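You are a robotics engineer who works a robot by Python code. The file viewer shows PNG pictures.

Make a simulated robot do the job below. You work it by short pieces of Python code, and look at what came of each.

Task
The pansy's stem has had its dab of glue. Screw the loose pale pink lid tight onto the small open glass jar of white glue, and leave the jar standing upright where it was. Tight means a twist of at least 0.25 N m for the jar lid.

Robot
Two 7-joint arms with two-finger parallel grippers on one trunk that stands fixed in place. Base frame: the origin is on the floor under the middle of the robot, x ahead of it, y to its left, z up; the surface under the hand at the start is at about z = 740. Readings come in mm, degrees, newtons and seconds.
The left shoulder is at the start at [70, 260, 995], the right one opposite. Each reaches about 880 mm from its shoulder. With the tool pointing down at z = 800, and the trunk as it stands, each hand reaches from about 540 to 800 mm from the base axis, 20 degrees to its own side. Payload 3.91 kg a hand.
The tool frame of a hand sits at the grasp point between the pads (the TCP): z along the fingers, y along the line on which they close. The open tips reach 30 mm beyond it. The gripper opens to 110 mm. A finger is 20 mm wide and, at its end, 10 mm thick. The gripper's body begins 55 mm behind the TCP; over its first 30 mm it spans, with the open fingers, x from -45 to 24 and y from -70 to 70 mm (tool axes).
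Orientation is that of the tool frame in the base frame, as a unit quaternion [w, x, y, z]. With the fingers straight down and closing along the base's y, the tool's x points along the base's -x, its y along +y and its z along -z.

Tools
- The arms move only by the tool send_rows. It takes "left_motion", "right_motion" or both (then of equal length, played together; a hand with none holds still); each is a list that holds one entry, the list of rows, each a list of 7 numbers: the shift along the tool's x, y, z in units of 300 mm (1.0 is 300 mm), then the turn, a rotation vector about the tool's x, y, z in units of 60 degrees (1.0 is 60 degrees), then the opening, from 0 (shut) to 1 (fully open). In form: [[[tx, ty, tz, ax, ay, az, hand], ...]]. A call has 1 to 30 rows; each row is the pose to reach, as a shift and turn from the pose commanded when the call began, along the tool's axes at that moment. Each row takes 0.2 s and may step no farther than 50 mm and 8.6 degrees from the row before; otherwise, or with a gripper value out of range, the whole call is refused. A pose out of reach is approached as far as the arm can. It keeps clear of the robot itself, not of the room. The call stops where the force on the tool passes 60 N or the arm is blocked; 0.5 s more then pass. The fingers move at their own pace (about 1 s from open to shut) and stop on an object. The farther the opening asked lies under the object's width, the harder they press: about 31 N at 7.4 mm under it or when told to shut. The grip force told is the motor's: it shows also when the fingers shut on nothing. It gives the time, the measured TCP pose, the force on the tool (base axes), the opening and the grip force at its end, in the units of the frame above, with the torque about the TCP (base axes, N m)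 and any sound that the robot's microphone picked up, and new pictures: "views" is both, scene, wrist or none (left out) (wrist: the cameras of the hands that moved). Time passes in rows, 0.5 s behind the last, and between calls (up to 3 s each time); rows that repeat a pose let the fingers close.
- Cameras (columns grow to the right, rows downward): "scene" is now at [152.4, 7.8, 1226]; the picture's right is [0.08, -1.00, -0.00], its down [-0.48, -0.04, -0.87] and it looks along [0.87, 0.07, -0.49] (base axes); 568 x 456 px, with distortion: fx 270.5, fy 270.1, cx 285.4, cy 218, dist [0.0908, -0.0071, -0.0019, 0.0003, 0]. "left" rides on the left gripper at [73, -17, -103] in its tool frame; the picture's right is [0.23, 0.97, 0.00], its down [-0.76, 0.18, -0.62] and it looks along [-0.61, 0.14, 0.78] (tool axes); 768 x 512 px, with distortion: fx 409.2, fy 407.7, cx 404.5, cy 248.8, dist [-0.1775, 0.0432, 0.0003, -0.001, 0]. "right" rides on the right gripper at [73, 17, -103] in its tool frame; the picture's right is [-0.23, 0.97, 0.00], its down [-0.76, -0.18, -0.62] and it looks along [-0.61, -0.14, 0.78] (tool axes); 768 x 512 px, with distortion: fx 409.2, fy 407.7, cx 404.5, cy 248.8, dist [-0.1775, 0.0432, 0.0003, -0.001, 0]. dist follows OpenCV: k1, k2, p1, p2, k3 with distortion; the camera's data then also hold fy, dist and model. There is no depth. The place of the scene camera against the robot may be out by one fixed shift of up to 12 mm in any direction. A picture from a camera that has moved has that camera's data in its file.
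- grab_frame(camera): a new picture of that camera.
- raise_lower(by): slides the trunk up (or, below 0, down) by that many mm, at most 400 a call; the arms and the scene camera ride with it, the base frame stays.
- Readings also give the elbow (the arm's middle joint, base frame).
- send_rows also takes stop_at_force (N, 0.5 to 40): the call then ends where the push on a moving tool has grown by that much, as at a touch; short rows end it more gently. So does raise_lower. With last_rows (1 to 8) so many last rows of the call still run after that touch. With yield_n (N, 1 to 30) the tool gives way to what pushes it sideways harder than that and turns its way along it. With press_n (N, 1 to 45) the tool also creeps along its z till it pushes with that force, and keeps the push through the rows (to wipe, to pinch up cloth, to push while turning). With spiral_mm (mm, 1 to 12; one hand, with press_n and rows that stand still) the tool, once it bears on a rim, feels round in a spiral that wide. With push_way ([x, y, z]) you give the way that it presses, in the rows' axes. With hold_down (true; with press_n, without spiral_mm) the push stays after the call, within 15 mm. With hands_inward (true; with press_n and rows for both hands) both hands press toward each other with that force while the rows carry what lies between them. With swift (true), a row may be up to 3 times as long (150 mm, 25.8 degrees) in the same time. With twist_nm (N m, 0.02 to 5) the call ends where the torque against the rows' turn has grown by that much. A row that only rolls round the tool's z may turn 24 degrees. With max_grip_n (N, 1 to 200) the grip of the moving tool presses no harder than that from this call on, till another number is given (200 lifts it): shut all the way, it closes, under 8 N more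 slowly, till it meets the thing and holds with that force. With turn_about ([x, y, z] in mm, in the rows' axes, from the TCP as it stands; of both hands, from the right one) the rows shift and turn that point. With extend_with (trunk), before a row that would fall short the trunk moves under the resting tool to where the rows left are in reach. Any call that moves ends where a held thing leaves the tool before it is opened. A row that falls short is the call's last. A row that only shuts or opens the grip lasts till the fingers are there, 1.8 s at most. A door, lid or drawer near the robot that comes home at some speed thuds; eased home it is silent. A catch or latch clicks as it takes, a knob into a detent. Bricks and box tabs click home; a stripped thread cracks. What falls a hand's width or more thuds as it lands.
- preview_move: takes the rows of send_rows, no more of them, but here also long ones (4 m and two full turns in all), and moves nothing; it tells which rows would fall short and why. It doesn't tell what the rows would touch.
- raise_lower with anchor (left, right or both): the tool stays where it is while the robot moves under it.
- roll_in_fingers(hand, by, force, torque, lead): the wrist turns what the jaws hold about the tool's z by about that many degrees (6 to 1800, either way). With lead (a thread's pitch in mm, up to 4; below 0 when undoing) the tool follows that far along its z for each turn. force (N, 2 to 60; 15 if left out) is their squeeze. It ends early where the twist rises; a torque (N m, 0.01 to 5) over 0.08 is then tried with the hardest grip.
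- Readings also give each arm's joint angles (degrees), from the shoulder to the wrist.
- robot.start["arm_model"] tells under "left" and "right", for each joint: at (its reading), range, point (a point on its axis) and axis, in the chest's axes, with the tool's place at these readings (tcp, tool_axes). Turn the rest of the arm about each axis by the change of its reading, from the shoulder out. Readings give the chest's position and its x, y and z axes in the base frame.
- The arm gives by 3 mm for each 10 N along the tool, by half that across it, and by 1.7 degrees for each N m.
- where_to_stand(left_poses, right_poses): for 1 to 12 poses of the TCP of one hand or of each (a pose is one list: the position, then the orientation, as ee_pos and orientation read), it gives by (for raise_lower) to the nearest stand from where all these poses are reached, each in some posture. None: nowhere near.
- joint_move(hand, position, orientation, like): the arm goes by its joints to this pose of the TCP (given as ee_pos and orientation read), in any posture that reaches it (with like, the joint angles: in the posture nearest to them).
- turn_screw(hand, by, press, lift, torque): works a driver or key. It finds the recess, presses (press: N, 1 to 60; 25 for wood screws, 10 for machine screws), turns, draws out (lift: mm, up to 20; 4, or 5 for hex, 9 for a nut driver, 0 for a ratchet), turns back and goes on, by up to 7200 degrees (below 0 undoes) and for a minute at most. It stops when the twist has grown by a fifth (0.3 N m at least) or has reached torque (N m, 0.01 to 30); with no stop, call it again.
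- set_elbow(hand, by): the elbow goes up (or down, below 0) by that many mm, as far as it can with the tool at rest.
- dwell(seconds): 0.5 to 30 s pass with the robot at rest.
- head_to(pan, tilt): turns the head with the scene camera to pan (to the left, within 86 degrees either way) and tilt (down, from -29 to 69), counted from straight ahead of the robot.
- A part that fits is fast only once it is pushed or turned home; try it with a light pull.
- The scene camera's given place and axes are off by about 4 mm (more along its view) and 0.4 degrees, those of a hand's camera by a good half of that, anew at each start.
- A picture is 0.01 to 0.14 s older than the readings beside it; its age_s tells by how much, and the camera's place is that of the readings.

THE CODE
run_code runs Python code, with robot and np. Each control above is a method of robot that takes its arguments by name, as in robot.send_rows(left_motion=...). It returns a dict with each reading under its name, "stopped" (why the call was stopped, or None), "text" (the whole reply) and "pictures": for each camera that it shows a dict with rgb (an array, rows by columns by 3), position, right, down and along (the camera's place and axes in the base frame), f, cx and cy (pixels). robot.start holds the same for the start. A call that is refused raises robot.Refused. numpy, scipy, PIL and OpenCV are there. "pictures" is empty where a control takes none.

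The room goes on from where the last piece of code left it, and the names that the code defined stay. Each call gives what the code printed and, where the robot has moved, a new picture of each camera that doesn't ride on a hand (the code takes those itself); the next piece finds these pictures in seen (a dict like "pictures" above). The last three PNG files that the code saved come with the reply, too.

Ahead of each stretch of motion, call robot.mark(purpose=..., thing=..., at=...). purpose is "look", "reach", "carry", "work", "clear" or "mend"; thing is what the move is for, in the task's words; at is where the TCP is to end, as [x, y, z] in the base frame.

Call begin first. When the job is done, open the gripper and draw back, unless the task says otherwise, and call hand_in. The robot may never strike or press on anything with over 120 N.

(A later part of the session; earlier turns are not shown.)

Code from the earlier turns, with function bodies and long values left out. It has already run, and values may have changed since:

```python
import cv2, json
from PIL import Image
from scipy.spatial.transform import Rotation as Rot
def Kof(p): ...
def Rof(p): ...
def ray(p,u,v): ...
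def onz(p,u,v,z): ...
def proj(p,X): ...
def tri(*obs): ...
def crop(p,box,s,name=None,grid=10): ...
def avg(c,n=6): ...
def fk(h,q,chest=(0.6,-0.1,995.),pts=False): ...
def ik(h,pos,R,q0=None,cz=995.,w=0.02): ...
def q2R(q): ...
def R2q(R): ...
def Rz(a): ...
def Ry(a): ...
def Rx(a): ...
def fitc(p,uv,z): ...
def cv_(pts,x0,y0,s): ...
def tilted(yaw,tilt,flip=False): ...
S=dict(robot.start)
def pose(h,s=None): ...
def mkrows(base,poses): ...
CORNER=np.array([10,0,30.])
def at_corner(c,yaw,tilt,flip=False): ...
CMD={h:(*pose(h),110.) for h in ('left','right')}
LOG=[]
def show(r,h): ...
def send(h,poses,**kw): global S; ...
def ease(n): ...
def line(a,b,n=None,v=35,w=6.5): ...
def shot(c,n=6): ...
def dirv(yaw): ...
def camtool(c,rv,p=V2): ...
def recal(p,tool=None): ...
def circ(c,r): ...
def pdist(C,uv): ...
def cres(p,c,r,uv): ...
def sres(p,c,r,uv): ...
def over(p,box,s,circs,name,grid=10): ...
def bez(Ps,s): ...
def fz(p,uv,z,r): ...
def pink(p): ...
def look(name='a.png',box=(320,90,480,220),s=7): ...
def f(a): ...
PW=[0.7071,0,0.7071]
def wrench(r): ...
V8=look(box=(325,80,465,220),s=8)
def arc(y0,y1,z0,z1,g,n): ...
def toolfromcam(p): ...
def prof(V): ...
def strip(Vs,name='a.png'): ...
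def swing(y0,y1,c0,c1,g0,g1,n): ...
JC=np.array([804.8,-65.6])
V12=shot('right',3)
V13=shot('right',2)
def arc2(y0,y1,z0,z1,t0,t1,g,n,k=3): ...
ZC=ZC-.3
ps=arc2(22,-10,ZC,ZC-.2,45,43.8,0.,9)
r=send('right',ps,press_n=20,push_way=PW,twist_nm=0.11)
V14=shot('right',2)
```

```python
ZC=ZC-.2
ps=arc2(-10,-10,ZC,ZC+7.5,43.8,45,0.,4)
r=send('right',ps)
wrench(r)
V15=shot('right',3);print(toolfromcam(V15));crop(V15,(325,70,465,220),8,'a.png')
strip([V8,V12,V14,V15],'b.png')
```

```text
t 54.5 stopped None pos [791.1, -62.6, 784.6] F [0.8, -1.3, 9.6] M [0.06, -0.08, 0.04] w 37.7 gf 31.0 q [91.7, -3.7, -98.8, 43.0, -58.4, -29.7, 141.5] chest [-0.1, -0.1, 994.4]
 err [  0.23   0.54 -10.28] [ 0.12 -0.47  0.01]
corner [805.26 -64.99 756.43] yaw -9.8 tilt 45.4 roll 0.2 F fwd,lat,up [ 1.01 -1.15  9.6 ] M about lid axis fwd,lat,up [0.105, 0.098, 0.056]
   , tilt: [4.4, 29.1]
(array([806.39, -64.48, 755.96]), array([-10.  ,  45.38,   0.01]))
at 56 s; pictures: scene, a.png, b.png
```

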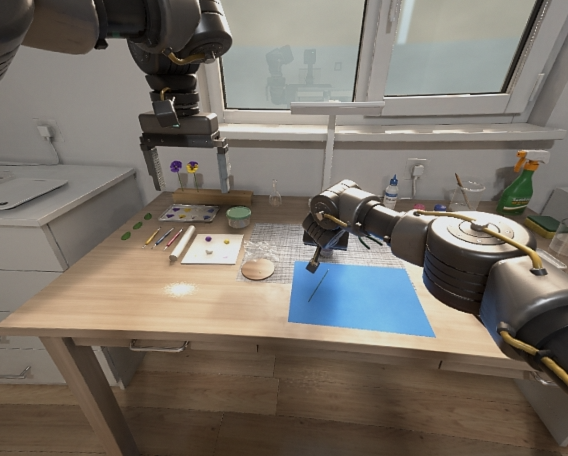

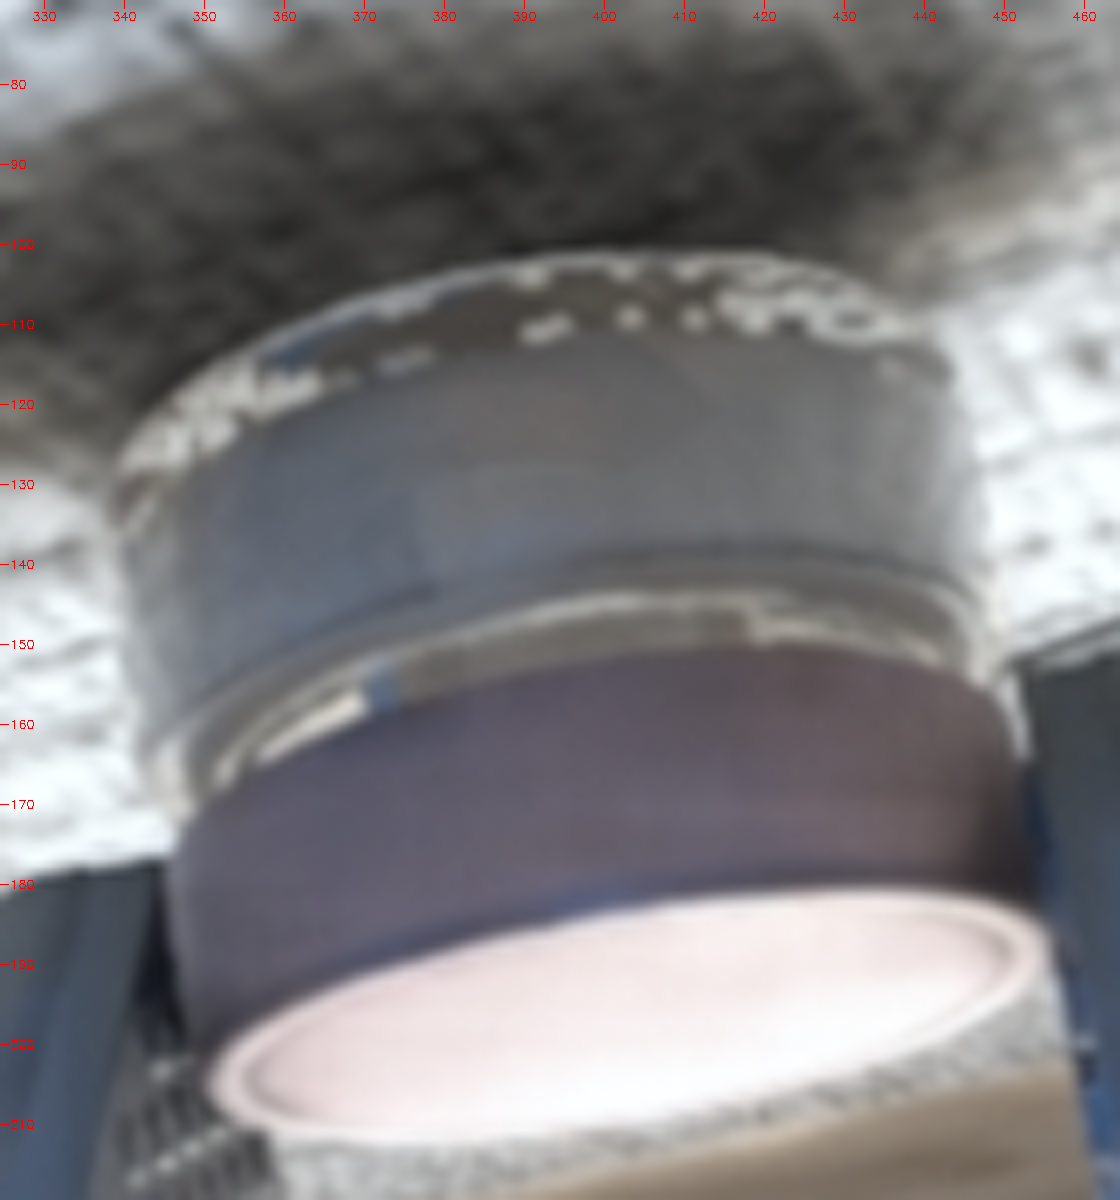

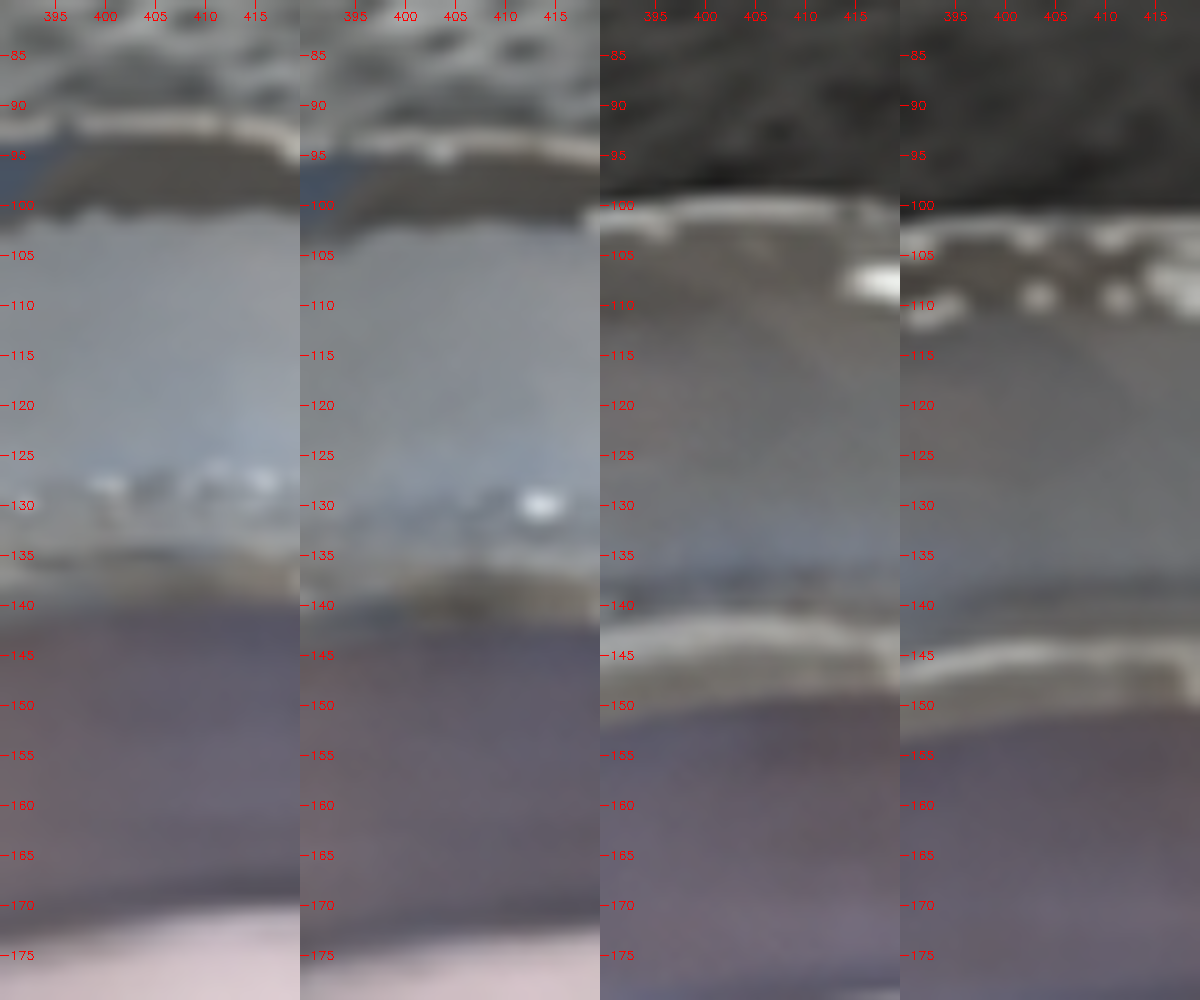

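```python
CMD['right']=(*at_corner([*JC,750.],-10,45),0.)
ps=arc2(-10,-10,750,759.3,45,45,0.,4)
r=send('right',ps)
wrench(r)
V16=shot('right',3);print(toolfromcam(V16));crop(V16,(325,70,465,220),8,'a.png')
strip([V8,V12,V15,V16],'b.png')
```

```text
t 60.4 stopped None pos [791.0, -63.2, 789.5] F [0.1, 0.1, -1.0] M [-0.02, 0.01, -0.01] w 37.7 gf 31.2 q [92.2, -3.8, -98.2, 42.6, -59.4, -29.2, 141.2] chest [0.1, -0.4, 995.0]
 err [ 0.13 -0.06  1.92] [ 0.07  0.15 -0.03]
corner [804.85 -65.63 761.18] yaw -10.0 tilt 44.8 roll 0.0 F fwd,lat,up [ 0.08  0.12 -1.  ] M about lid axis fwd,lat,up [-0.025, -0.005, -0.012]
   , tilt: [4.4, 29.1]
(array([806.03, -66.11, 762.81]), array([-9.96, 44.91, -0.  ]))
at 61 s; pictures: scene, a.png, b.png
```

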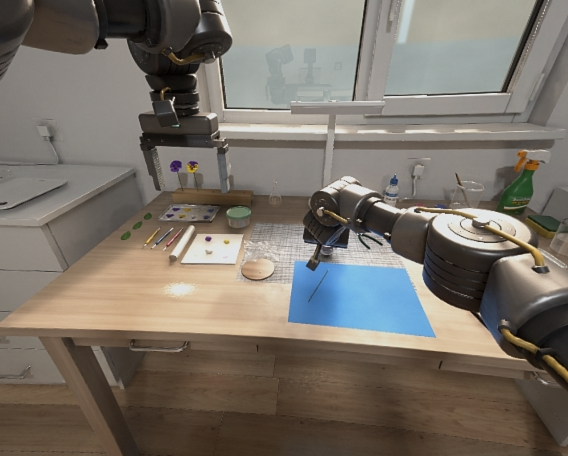

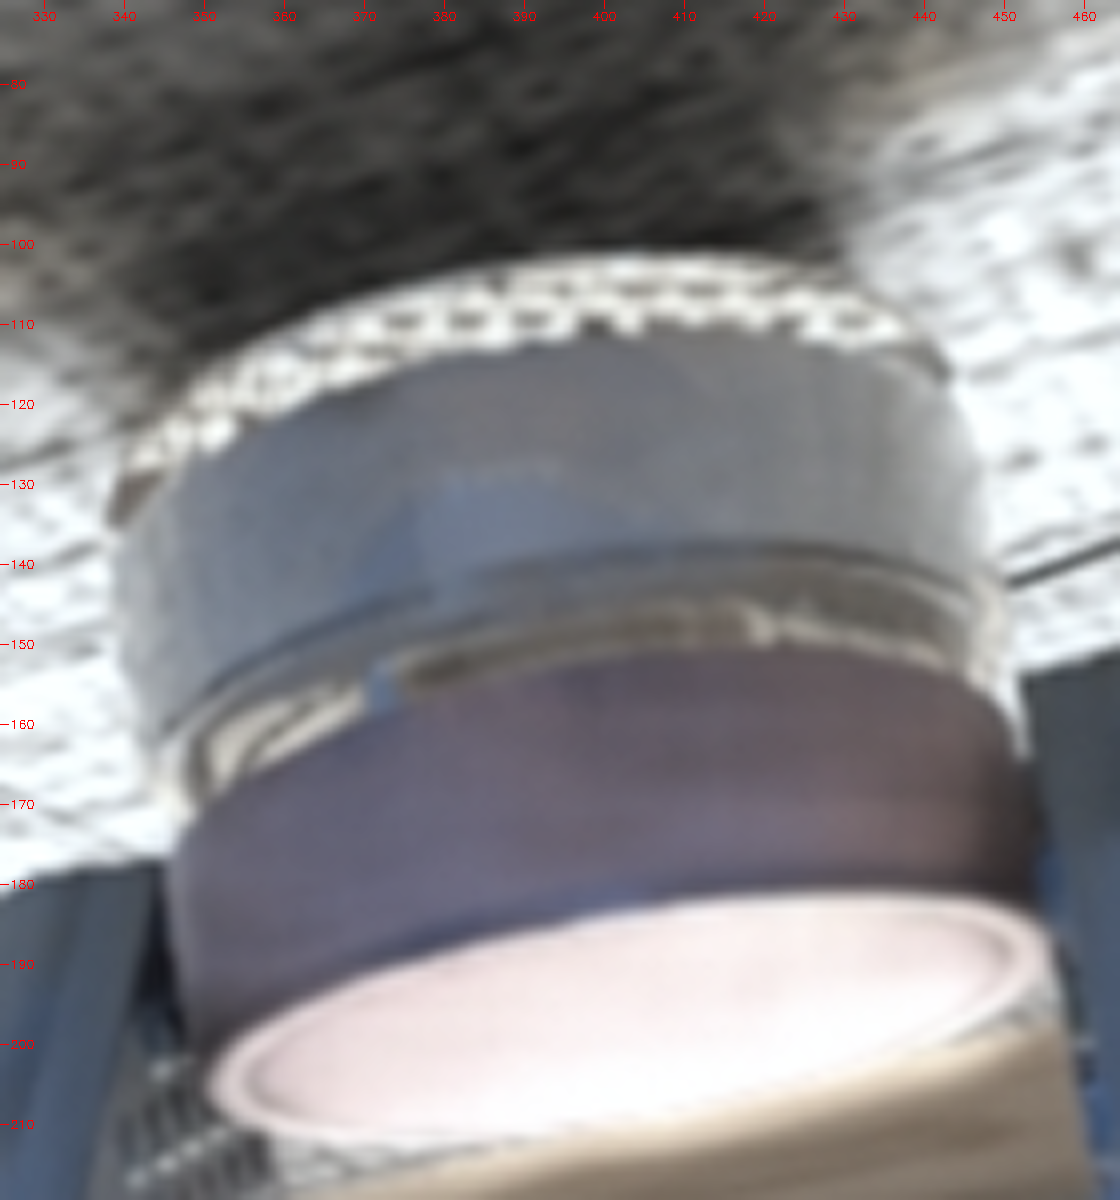

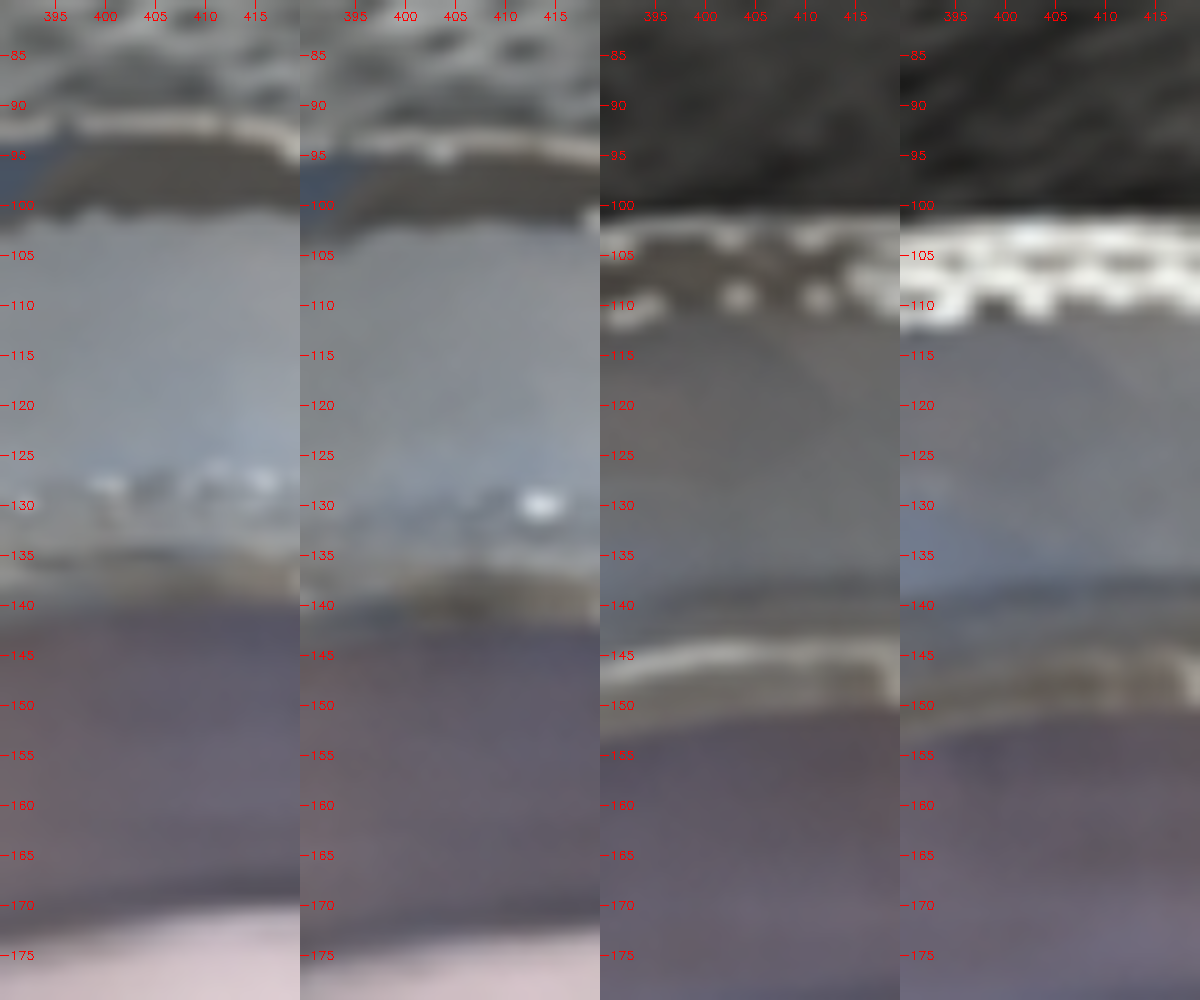

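```python
CMD['right']=(*at_corner([*JC,761.8],-10,45),0.)
def lpose(M,zb,phi,back=0.):
    R=tilted(phi,90); return np.array([*M,zb])-R[:,2]*(20+back),R
for M,zb,phi in (([660,-70],890,-55),([660,-70],890,-40),([640,-60],890,-70)):
    ps=line(CMD['left'],(*lpose(M,zb,phi,50),65.))+[(*lpose(M,zb,phi,0),60.)]
    print(M,phi,len(ps),robot.preview_move(left_motion=mkrows(CMD['left'][:2],ps))['text'])
    q=np.array(S['left_joint angles'])
    for i,p in enumerate(ps):
        q,e,a=ik('left',p[0],p[1],q,w=0.003)
        if i%4==0 or i==len(ps)-1: print('  ',q,round(e,1),round(a,1),fk('left',q,pts=True)[2][3:6].round().tolist())
M=np.array([660,-70.]);ZB=890.
ps=[(*at_corner([*M,ZB+15.4],50,45),0.)]+[(np.array([*M,ZB+48.]),tilted(y,0),50.) for y in (50,120,200,270,290,200,100,0,-20,-40)]
print(robot.preview_move(right_motion=mkrows(CMD['right'][:2],ps))['text'])
q=np.array(S['right_joint angles'])
for p in ps:
    q,e,a=ik('right',p[0],p[1],q,w=0.003);print(q,round(e,1),round(a,1))
```

```text
[660, -70] -55 17 left hand would fall short: row 16, 17 (row 16: the arm would meet the other arm; short by 6.0 mm and 2.0 degrees; the last pose is in reach with the trunk moved by 50.0 mm; with extend_with the robot looks for a place from which the rows are in reach)
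   [ 136.69    6.61 -134.69   61.96  -80.58   56.02  130.99] 0.0 0.0 [[346.0, 282.0, 1256.0], [547.0, 163.0, 1274.0], [593.0, 209.0, 1232.0]]
   [ 132.73   23.84 -114.06   91.67  -60.8    23.83  151.98] 0.0 0.0 [[342.0, 387.0, 1228.0], [485.0, 202.0, 1232.0], [539.0, 196.0, 1177.0]]
   [ 120.47   32.14 -109.95  110.95  -36.55  -11.6   144.34] 0.0 0.0 [[365.0, 437.0, 1156.0], [463.0, 227.0, 1124.0], [497.0, 182.0, 1070.0]]
   [  98.47   33.45 -109.41  111.97    2.36  -27.05  102.89] 0.0 0.0 [[400.0, 444.0, 1034.0], [480.0, 234.0, 970.0], [497.0, 160.0, 951.0]]
   [  86.85   22.72 -108.17   96.19   20.58  -18.04   84.81] 0.0 0.0 [[430.0, 379.0, 966.0], [517.0, 176.0, 888.0], [540.0, 102.0, 890.0]]
[660, -70] -40 16 left hand would fall short: row 16 (row 16: the arm would meet the other arm; short by 52.0 mm and 1.0 degrees; the last pose is in reach with the trunk moved by 50.0 mm; with extend_with the robot looks for a place from which the rows are in reach)
   [ 136.83    6.85 -134.05   62.81  -80.3    55.05  132.29] 0.0 0.0 [[345.0, 283.0, 1256.0], [544.0, 162.0, 1274.0], [591.0, 207.0, 1231.0]]
   [ 133.41   22.59 -114.04   95.34  -60.9    18.6   157.77] 0.0 0.0 [[341.0, 379.0, 1234.0], [472.0, 186.0, 1227.0], [525.0, 178.0, 1170.0]]
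   [ 122.07   26.08 -111.98  115.81  -40.98  -26.01  155.63] 0.0 0.0 [[375.0, 401.0, 1172.0], [441.0, 183.0, 1115.0], [468.0, 145.0, 1053.0]]
   [  98.91   25.76 -115.96  116.41   13.62  -50.79   98.71] 0.0 0.0 [[421.0, 399.0, 1036.0], [455.0, 187.0, 943.0], [456.0, 111.0, 930.0]]
   [  90.4    17.56 -115.44  101.47   29.09  -42.66   83.88] 0.0 0.0 [[440.0, 348.0, 984.0], [489.0, 142.0, 884.0], [499.0, 65.0, 890.0]]
[640, -60] -70 18 left hand would fall short: row 17, 18 (row 17: the arm would meet the other arm; short by 5.0 mm and 2.0 degrees; the last pose is in reach with the trunk moved by 50.0 mm; with extend_with the robot looks for a place from which the rows are in reach)
   [ 136.62    6.47 -135.22   61.4   -80.83   56.85  129.94] 0.0 0.0 [[346.0, 281.0, 1255.0], [548.0, 164.0, 1274.0], [594.0, 211.0, 1232.0]]
   [ 132.45   24.87 -114.19   89.02  -61.33   28.68  147.39] 0.0 0.0 [[341.0, 394.0, 1226.0], [494.0, 217.0, 1237.0], [548.0, 211.0, 1182.0]]
   [ 119.88   36.09 -108.41  107.02  -35.93    1.69  137.92] 0.0 0.0 [[355.0, 459.0, 1148.0], [477.0, 260.0, 1133.0], [517.0, 214.0, 1085.0]]
   [  99.65   38.52 -106.75  107.98   -3.48   -6.52  104.91] 0.0 0.0 [[382.0, 473.0, 1039.0], [496.0, 274.0, 991.0], [524.0, 205.0, 970.0]]
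   [  85.96   33.48 -105.9    98.4    16.9     5.49   84.04] 0.0 0.0 [[401.0, 444.0, 963.0], [518.0, 254.0, 891.0], [551.0, 184.0, 890.0]]
   [  85.44   26.18 -104.78   92.01   16.28    4.31   85.32] 0.0 0.0 [[421.0, 400.0, 959.0], [536.0, 208.0, 891.0], [568.0, 137.0, 890.0]]
right hand would fall short: row 3, 4, 5, 6, 7, 8, 9, 10, 11 (row 3: joint 3 at its end (1 is at the shoulder); short by 2.0 mm and 69.0 degrees; the last pose is in reach with the trunk moved by 50.0 mm; with extend_with the robot looks for a place from which the rows are in reach)
[102.94  29.36 -85.29  92.7  -56.99  -0.46 107.25] 0.0 0.0
[ 121.27  -14.57 -147.     41.31  -66.34   67.16   94.84] 3.7 0.8
[ 121.27  -14.57 -147.     41.3   -66.34   67.16   24.85] 3.7 0.8
[ 121.27  -14.57 -147.     41.3   -66.34   67.16  -55.15] 3.7 0.8
[ 121.27  -14.57 -147.     41.31  -66.34   67.16 -125.15] 3.7 0.8
[ 121.27  -14.57 -147.     41.31  -66.34   67.16 -145.15] 3.7 0.8
[ 121.27  -14.58 -147.     41.3   -66.34   67.16  -55.15] 3.7 0.8
[ 121.27  -14.57 -147.     41.3   -66.35   67.16   44.84] 3.7 0.8
[ 121.27  -14.57 -147.     41.3   -66.35   67.16  144.83] 3.7 0.8
[ 121.27  -14.57 -147.     41.31  -66.35   67.16  164.84] 3.7 0.8
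[ 117.78  -17.03 -147.     31.97  -78.74   67.94  172.  ] 5.8 1.1
at 61 s; pictures: scene
```

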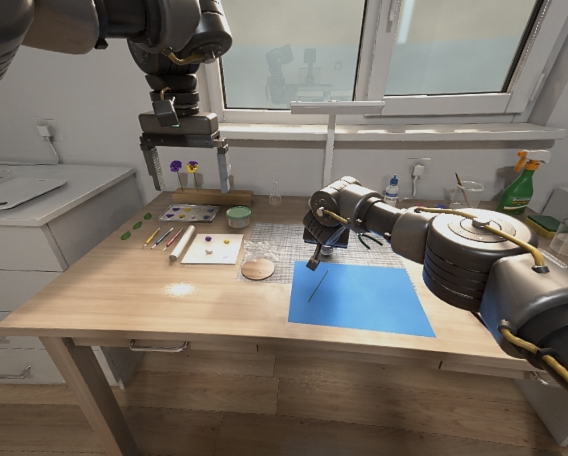

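```python
for M in ([640,-120],[620,-140],[600,-140],[620,-170]):
    q,e,a=ik('right',np.array([*M,ZB+48.]),tilted(50,0),[120,0,-140,60,-66,60,95],w=0.003)
    for phi in (-65,):
        ql,el,al=ik('left',*lpose(M,ZB,phi),[86,22,-108,96,20,-18,85],w=0.003)
        print(M,q,round(e,1),ql,round(el,1))
        pr=[(*at_corner([*M,ZB+15.4],45,45),0.)]*2+[(np.array([*M,ZB+48.]),tilted(y,0),50.) for y in (100,190,280)]+[(np.array([*M,ZB+44.5]),tilted(y,0),38.) for y in (200,100,0,-20)]+[(*at_corner([*M,ZB+14.5],45,45),50.)]
        pl=[(*lpose(M,ZB,phi,50),65.)]+[(*lpose(M,ZB,phi,0),39.)]*(len(pr)-1)
        try: print(robot.preview_move(right_motion=mkrows(CMD['right'][:2],pr),left_motion=mkrows(CMD['left'][:2],pl))['text'])
        except Exception as e: print(e)
```

```text
[640, -120] [ 125.56   -4.43 -139.38   56.43  -66.25   57.22   97.03] 0.0 [  86.82   17.7  -107.73   90.78   19.11   -8.     86.7 ] 0.0
right hand would fall short: row 4, 5, 6, 7 (row 4: joint 5, 7 at its end (1 is at the shoulder); short by 3.0 mm and 156.0 degrees; another posture of the arm reaches the last pose; with extend_with the robot looks for a place from which the rows are in reach)
[620, -140] [ 127.86    1.76 -134.36   66.54  -66.63   51.01  100.2 ] 0.0 [  86.59   15.92 -107.57   93.47   19.23  -12.32   85.53] 0.0
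right hand would fall short: row 4, 5, 6, 7 (row 4: joint 5, 7 at its end (1 is at the shoulder); short by 1.0 mm and 159.0 degrees; another posture of the arm reaches the last pose; with extend_with the robot looks for a place from which the rows are in reach)
[600, -140] [ 129.46    4.82 -130.98   73.84  -66.3    47.57  104.54] 0.0 [  86.49   16.72 -107.78   97.89   19.83  -15.67   83.91] 0.0
right hand would fall short: row 4, 5, 6, 7 (row 4: joint 5, 7 at its end (1 is at the shoulder); short by 1.0 mm and 163.0 degrees; another posture of the arm reaches the last pose; with extend_with the robot looks for a place from which the rows are in reach)
[620, -170] [ 128.6     5.11 -135.53   68.87  -66.14   50.06   98.58] 0.0 [  86.21   11.68 -106.94   90.15   18.59  -13.41   86.14] 0.0
right hand would fall short: row 4, 5, 6, 7 (row 4: joint 5, 7 at its end (1 is at the shoulder); short by 2.0 mm and 157.0 degrees; another posture of the arm reaches the last pose; with extend_with the robot looks for a place from which the rows are in reach)
at 61 s; pictures: scene
```

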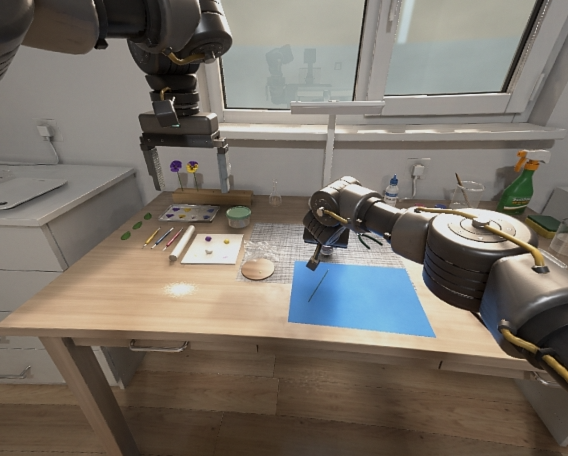

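```python
def mkrows(base,poses):
    p0,R0=base;out=[];prev=np.zeros(3)
    for p,R,g in poses:
        rv=Rot.from_matrix(R0.T@R).as_rotvec();n=np.linalg.norm(rv)
        if n>1e-6: rv=min([rv+k*2*np.pi*rv/n for k in (-1,0,1)],key=lambda x:np.linalg.norm(x-prev))
        prev=rv
        out.append([*(R0.T@(np.array(p)-p0)/300),*(np.degrees(rv)/60),g/110.])
    return [[[float(x) for x in r] for r in out]]
def send2(pl,pr,**kw):
    global S
    r=robot.send_rows(left_motion=mkrows(CMD['left'][:2],pl),right_motion=mkrows(CMD['right'][:2],pr),**kw)
    S=r;LOG.append(r);CMD['left']=pl[-1];CMD['right']=pr[-1]
    for h in ('left','right'):
        show(r,h);p,R=pose(h);print(' err',p-CMD[h][0],np.degrees(Rot.from_matrix(R@CMD[h][1].T).as_rotvec()))
    return r
M=np.array([630,-130.]);PHI=-65
c0=np.array([*JC,761.8]);c1=np.array([*M,ZB+15.4])
N=19
pl=line(CMD['left'],(*lpose(M,ZB,PHI,45),62.),n=N)
tt=np.arange(1,N+1)/N; ss=1-(1-tt)**2*(1+1.2*tt)
pr=[(*at_corner(bez([c0,c0+[0,0,70],c1+[60,20,0],c1],s),-10+55*s,45),0.) for s in ss]
pv=robot.preview_move(right_motion=mkrows(CMD['right'][:2],pr),left_motion=mkrows(CMD['left'][:2],pl))['text'];print(pv)
print([int(np.linalg.norm(a_[0]+a_[1]@[0,0,30]-b_[0]-b_[1]@[0,70,-80])) for a_,b_ in zip(pl,pr)])
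if 'every row' in pv:
    robot.mark(purpose='carry',thing='glass jar of white glue',at=[float(x) for x in pr[-1][0]])
    r=send2(pl,pr);wrench(r)
    V17=shot('right',4);W17=shot('left',4)
    Image.fromarray(V17['rgb']).save('a.png');Image.fromarray(W17['rgb']).save('b.png')
```

```text
every row is in reach
[283, 265, 244, 222, 198, 175, 154, 136, 122, 114, 111, 112, 116, 121, 125, 129, 132, 134, 135]
t 65.0 stopped None pos [604.6, -71.8, 890.7] F [-1.2, 0.2, 0.6] M [0.04, 0.01, -0.01] w 63.3 gf 0.1 q [87.2, 23.3, -108.2, 99.6, 19.7, -10.6, 84.3] chest [0.5, -0.2, 995.3]
 err [ 2.07 -0.71  0.7 ] [0.02 0.18 0.11]
t 65.0 stopped None pos [621.3, -138.4, 933.4] F [0.5, 0.1, -0.8] M [0.01, -0.01, 0.0] w 37.7 gf 30.9 q [104.9, 38.6, -86.4, 104.0, -58.2, -3.1, 114.1] chest [0.5, -0.2, 995.3]
 err [ 1.3   1.6  -0.28] [-0.07  0.22 -0.2 ]
corner [ 631.23 -128.47  905.07] yaw 44.9 tilt 44.8 roll 0.1 F fwd,lat,up [ 0.42 -0.28 -0.8 ] M about lid axis fwd,lat,up [0.008, -0.013, 0.004]
   , tilt: [4.4, 29.1]
at 65 s; pictures: scene, a.png, b.png
```

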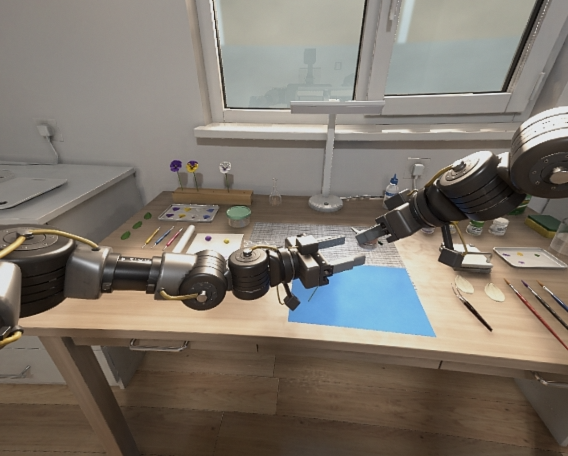

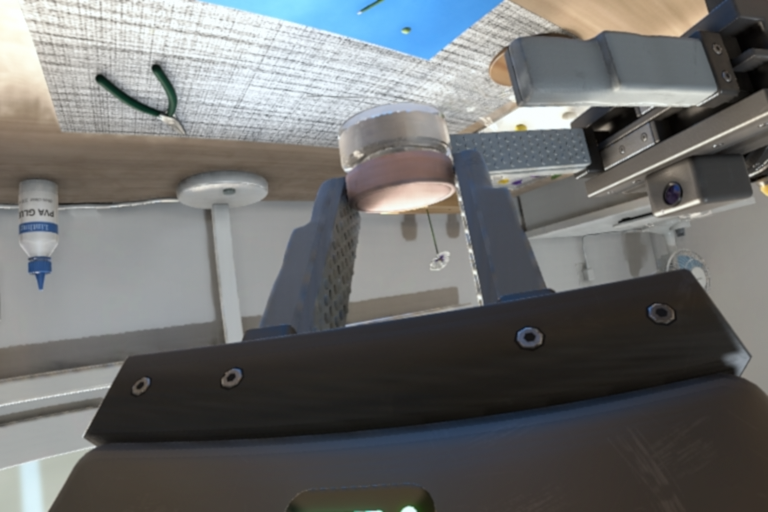

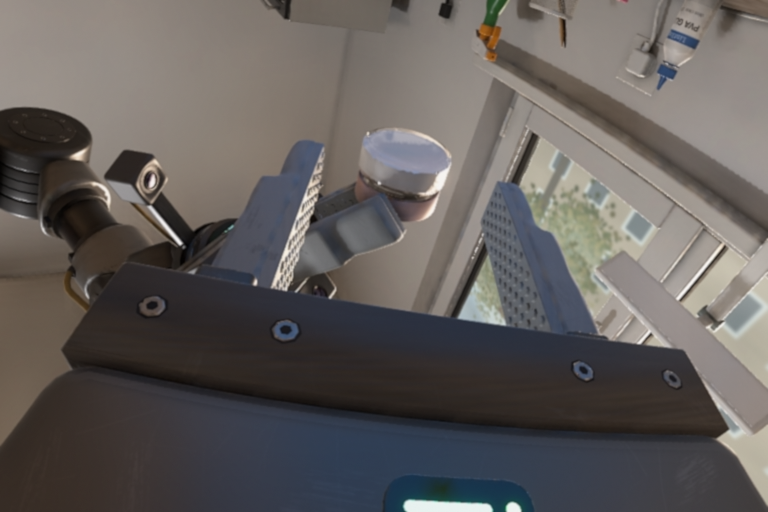

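```python
def drawf(p,im,box,s,tool,w,col=(255,0,0)):
    t,R=tool
    for sy in (1,-1):
        pts=[t+R@[x,sy*w/2,z] for x,z in ((10,-50),(10,30),(-10,30),(-10,-50))]
        for A,B in zip(pts[:-1],pts[1:]):
            for u,v_ in proj(p,np.linspace(A,B,15)): cv2.circle(im,(int((u-box[0]+.5)*s),int((v_-box[1]+.5)*s)),1,col,-1)
def drawc(p,im,box,s,circs):
    for c,rr in circs:
        for u,w in proj(p,circ(c,rr))[::4]: cv2.circle(im,(int((u-box[0]+.5)*s),int((w-box[1]+.5)*s)),1,(0,220,0),-1)
v=recal(V17);c=V17['tool'][0]+V17['tool'][1]@CORNER
cs=[((*c[:2],c[2]-15.4),19.3),((*c[:2],c[2]+1.7),19),((*c[:2],c[2]+11.8),19.1)]
box=(320,20,620,230);im=crop(v,box,4,None,20);drawf(v,im,box,4,pose('left'),63);drawc(v,im,box,4,cs);Image.fromarray(im).save('a.png')
box=(280,110,540,260);im=crop(W17,box,5,None,20);drawf(W17,im,box,5,pose('left'),63);drawf(W17,im,box,5,pose('right'),38,(255,255,0));drawc(W17,im,box,5,cs);Image.fromarray(im).save('b.png')
```

```text
at 65 s; pictures: a.png, b.png
```

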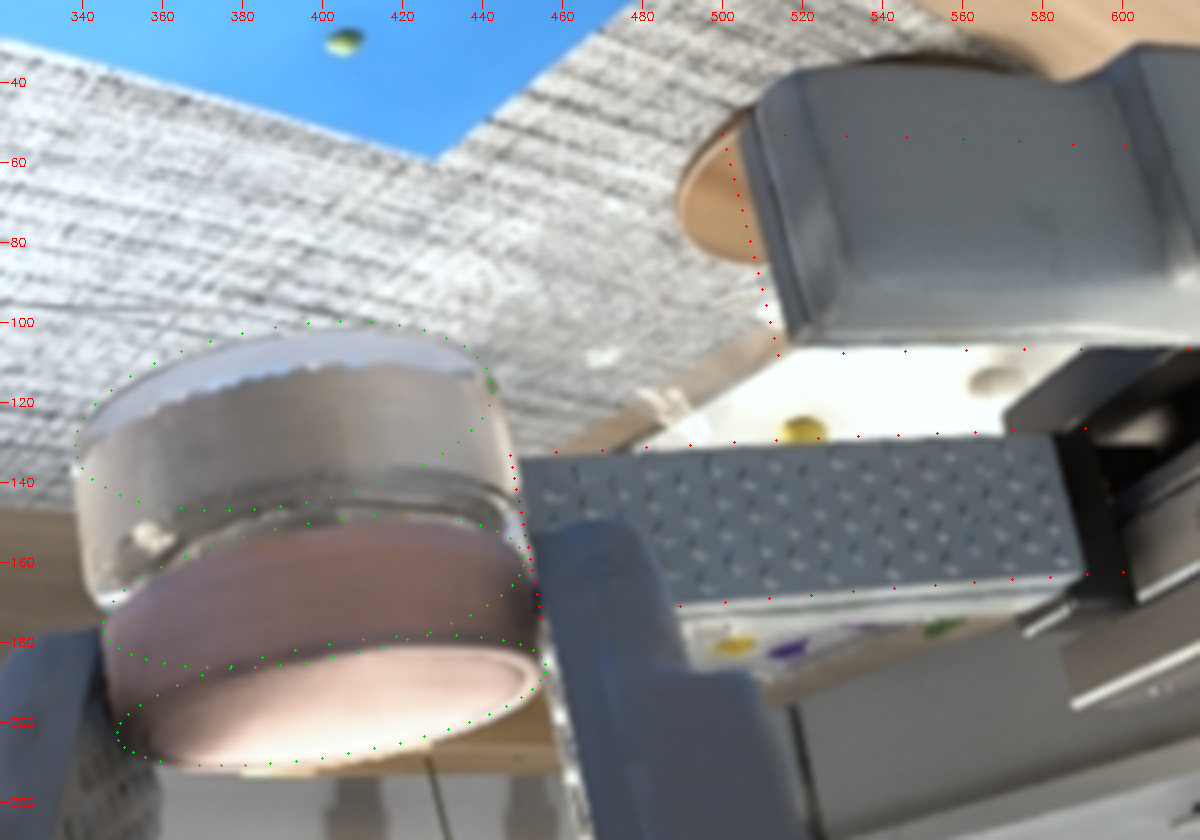

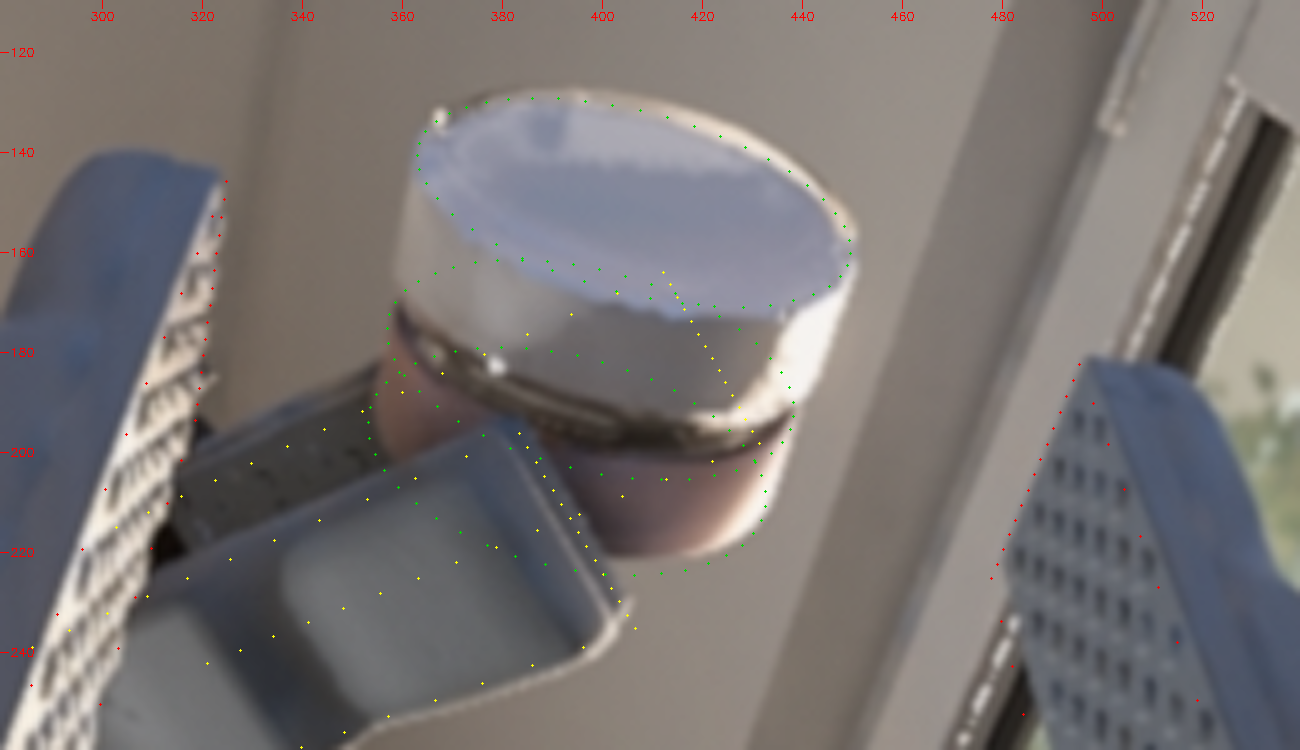

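```python
LG=lpose(M,ZB-.8,PHI,0)
robot.mark(purpose='reach',thing='glass jar of white glue',at=[float(x) for x in LG[0]])
ps=line(CMD['left'],(*LG,52.),n=6)+[(*LG,0.)]
r=send('left',ps);show(r,'right');wrench(r)
V18=shot('right',3);W18=shot('left',3)
crop(V18,(290,50,530,230),5,'a.png',20);crop(W18,(290,120,510,280),5,'b.png',20)
```

```text
t 67.9 stopped None pos [623.3, -111.8, 891.7] F [2.2, -0.3, 0.5] M [0.01, 0.0, 0.01] w 38.8 gf 31.5 q [86.7, 16.8, -107.3, 92.2, 18.9, -10.5, 86.2] chest [0.4, -0.1, 995.5]
 err [1.75 0.07 2.5 ] [0.04 0.07 0.36]
t 67.9 stopped None pos [621.3, -139.7, 931.6] F [-1.5, -0.4, -0.3] M [0.0, 0.08, 0.04] w 37.7 gf 30.7 q [104.9, 38.6, -86.4, 104.0, -58.3, -2.9, 114.1] chest [0.4, -0.1, 995.5]
corner [ 631.17 -129.79  903.24] yaw 45.0 tilt 44.7 roll 0.1 F fwd,lat,up [-1.34  0.78 -0.3 ] M about lid axis fwd,lat,up [0.035, 0.014, 0.029]
   , tilt: [4.4, 29.1]
at 68 s; pictures: scene, a.png, b.png
```

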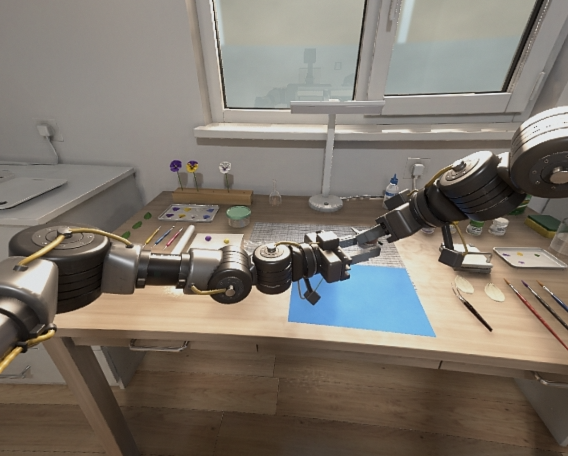

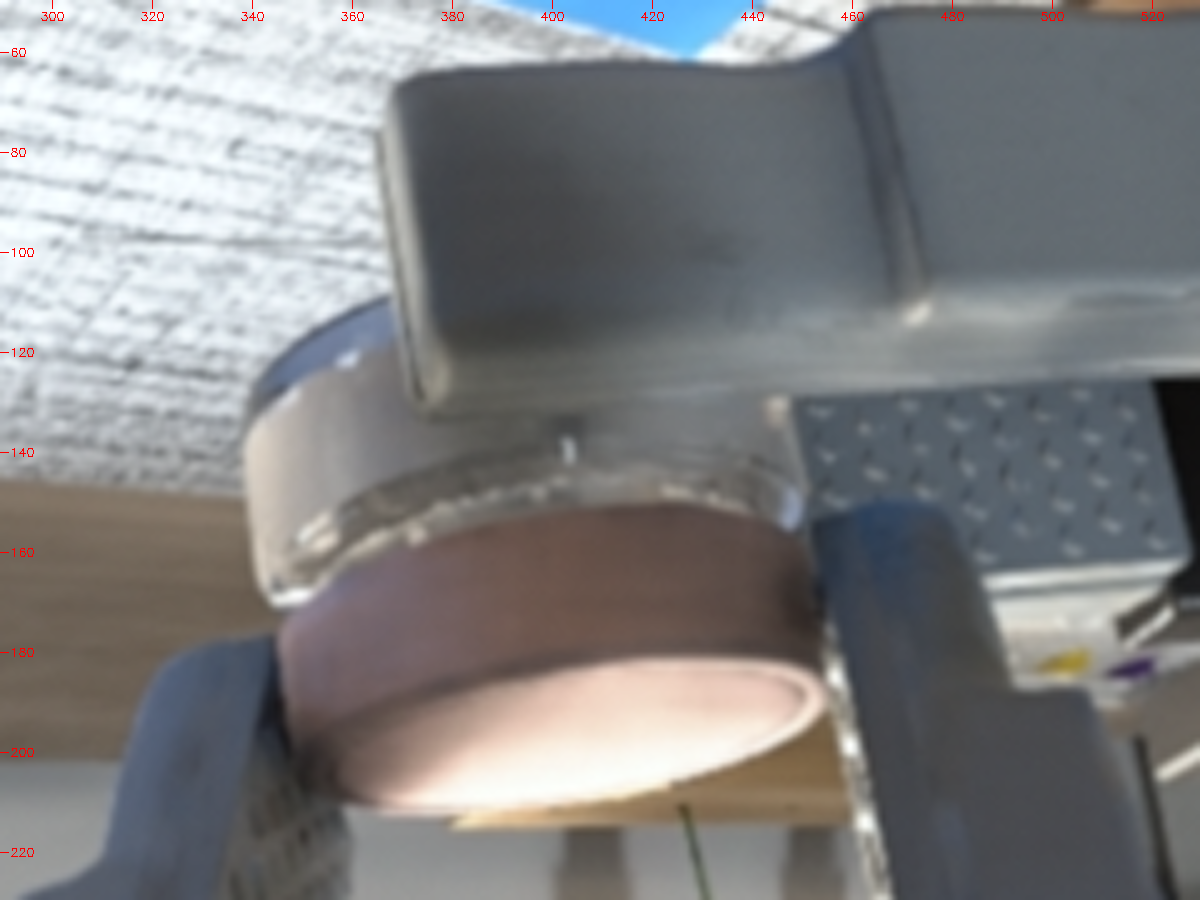

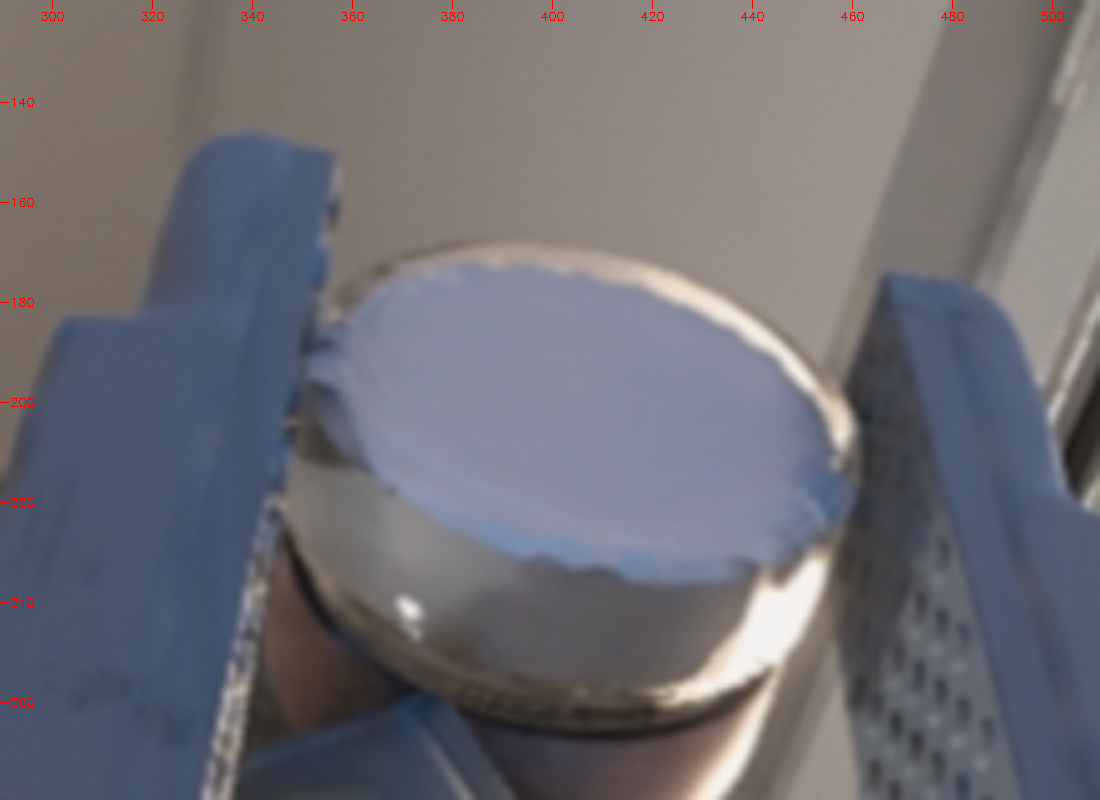

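```python
def over_lid(zt,yaw,tilt,xy=None):
    # lowest point of the fingertips at height zt, pads on the lid's axis
    xy=M if xy is None else xy
    R=tilted(yaw,tilt);k=np.array([10*tilt/45,0,30.]);p=np.array([*xy,0.])-R@k
    p[2]=zt-(R@CORNER)[2];return p,R
ZT=908.9
ps=[(*CMD['right'][:2],50.)]
yaw=45
for i,(t,dy) in enumerate(zip([41,34.5,27.5,20.5,14,8.5,3.5,0],[1,2,3,4,5,6,6.5,7.5])):
    yaw+=dy;ps.append((*over_lid(905.4+(ZT+1-905.4)*min(1,(i+1)/2),yaw,t),50.))
for d in (14,20,23,23,23,23,23,23,21,16,11):
    yaw+=d;ps.append((*over_lid(ZT+1,yaw,0),50.))
print(yaw,len(ps))
pv=robot.preview_move(right_motion=mkrows(CMD['right'][:2],ps))['text'];print(pv)
if 'every row' in pv:
    robot.mark(purpose='reach',thing='pale pink lid',at=[float(x) for x in ps[-1][0]])
    try: r=send('right',ps)
    except robot.Refused as e:
        print(e); r=send('right',ps[:9]); r=send('right',ps[9:])
    print(r['text'])
    V19=shot('right',3);W19=shot('left',3)
    crop(V19,(290,100,530,280),5,'a.png',20);crop(W19,(290,140,510,320),5,'b.png',20)
```

```text
300.0 20
every row is in reach
t 72.9 stopped None pos [629.5, -128.1, 938.8] F [-0.1, -0.5, 0.1] M [-0.02, 0.03, -0.02] w 49.9 gf 0.0 q [129.3, -2.3, -142.3, 64.6, -57.0, 57.0, -144.8] chest [0.4, 0.1, 995.1]
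 err [-0.5  1.9 -1.1] [-0.06 -0.1  -0.1 ]
t: 72.9
left_ee_pos: [620.8, -112.5, 890.4]
left_orientation: [0.597, 0.378, 0.598, -0.379]
left_wrist_force: [0.1, -0.2, -0.9]
left_moment: [0.02, -0.04, 0.0]
left_grip_width: 38.8
left_grip_force: 31.1
left_joint angles: [86.8, 16.8, -107.3, 92.4, 18.9, -10.6, 86.2]
left_elbow: [442.7, 340.8, 963.5]
right_ee_pos: [629.5, -128.1, 938.8]
right_orientation: [0.001, 0.501, 0.866, 0.0]
right_wrist_force: [-0.1, -0.5, 0.1]
right_moment: [-0.02, 0.03, -0.02]
right_grip_width: 49.9
right_grip_force: 0.0
right_joint angles: [129.3, -2.3, -142.3, 64.6, -57.0, 57.0, -144.8]
right_elbow: [378.0, -227.8, 1212.4]
right joints allow a turn about the tool's z of: [330.0, -30.0]
trunk travel left (down, up): [-504.0, 436.0]
chest position: [0.4, 0.1, 995.1]
chest axes: [[1.0, 0.0, -0.0003], [0.0, 1.0, -0.0001], [0.0003, 0.0001, 1.0]]
head pan, tilt: [4.4, 29.1]
at 73 s; pictures: scene, a.png, b.png
```

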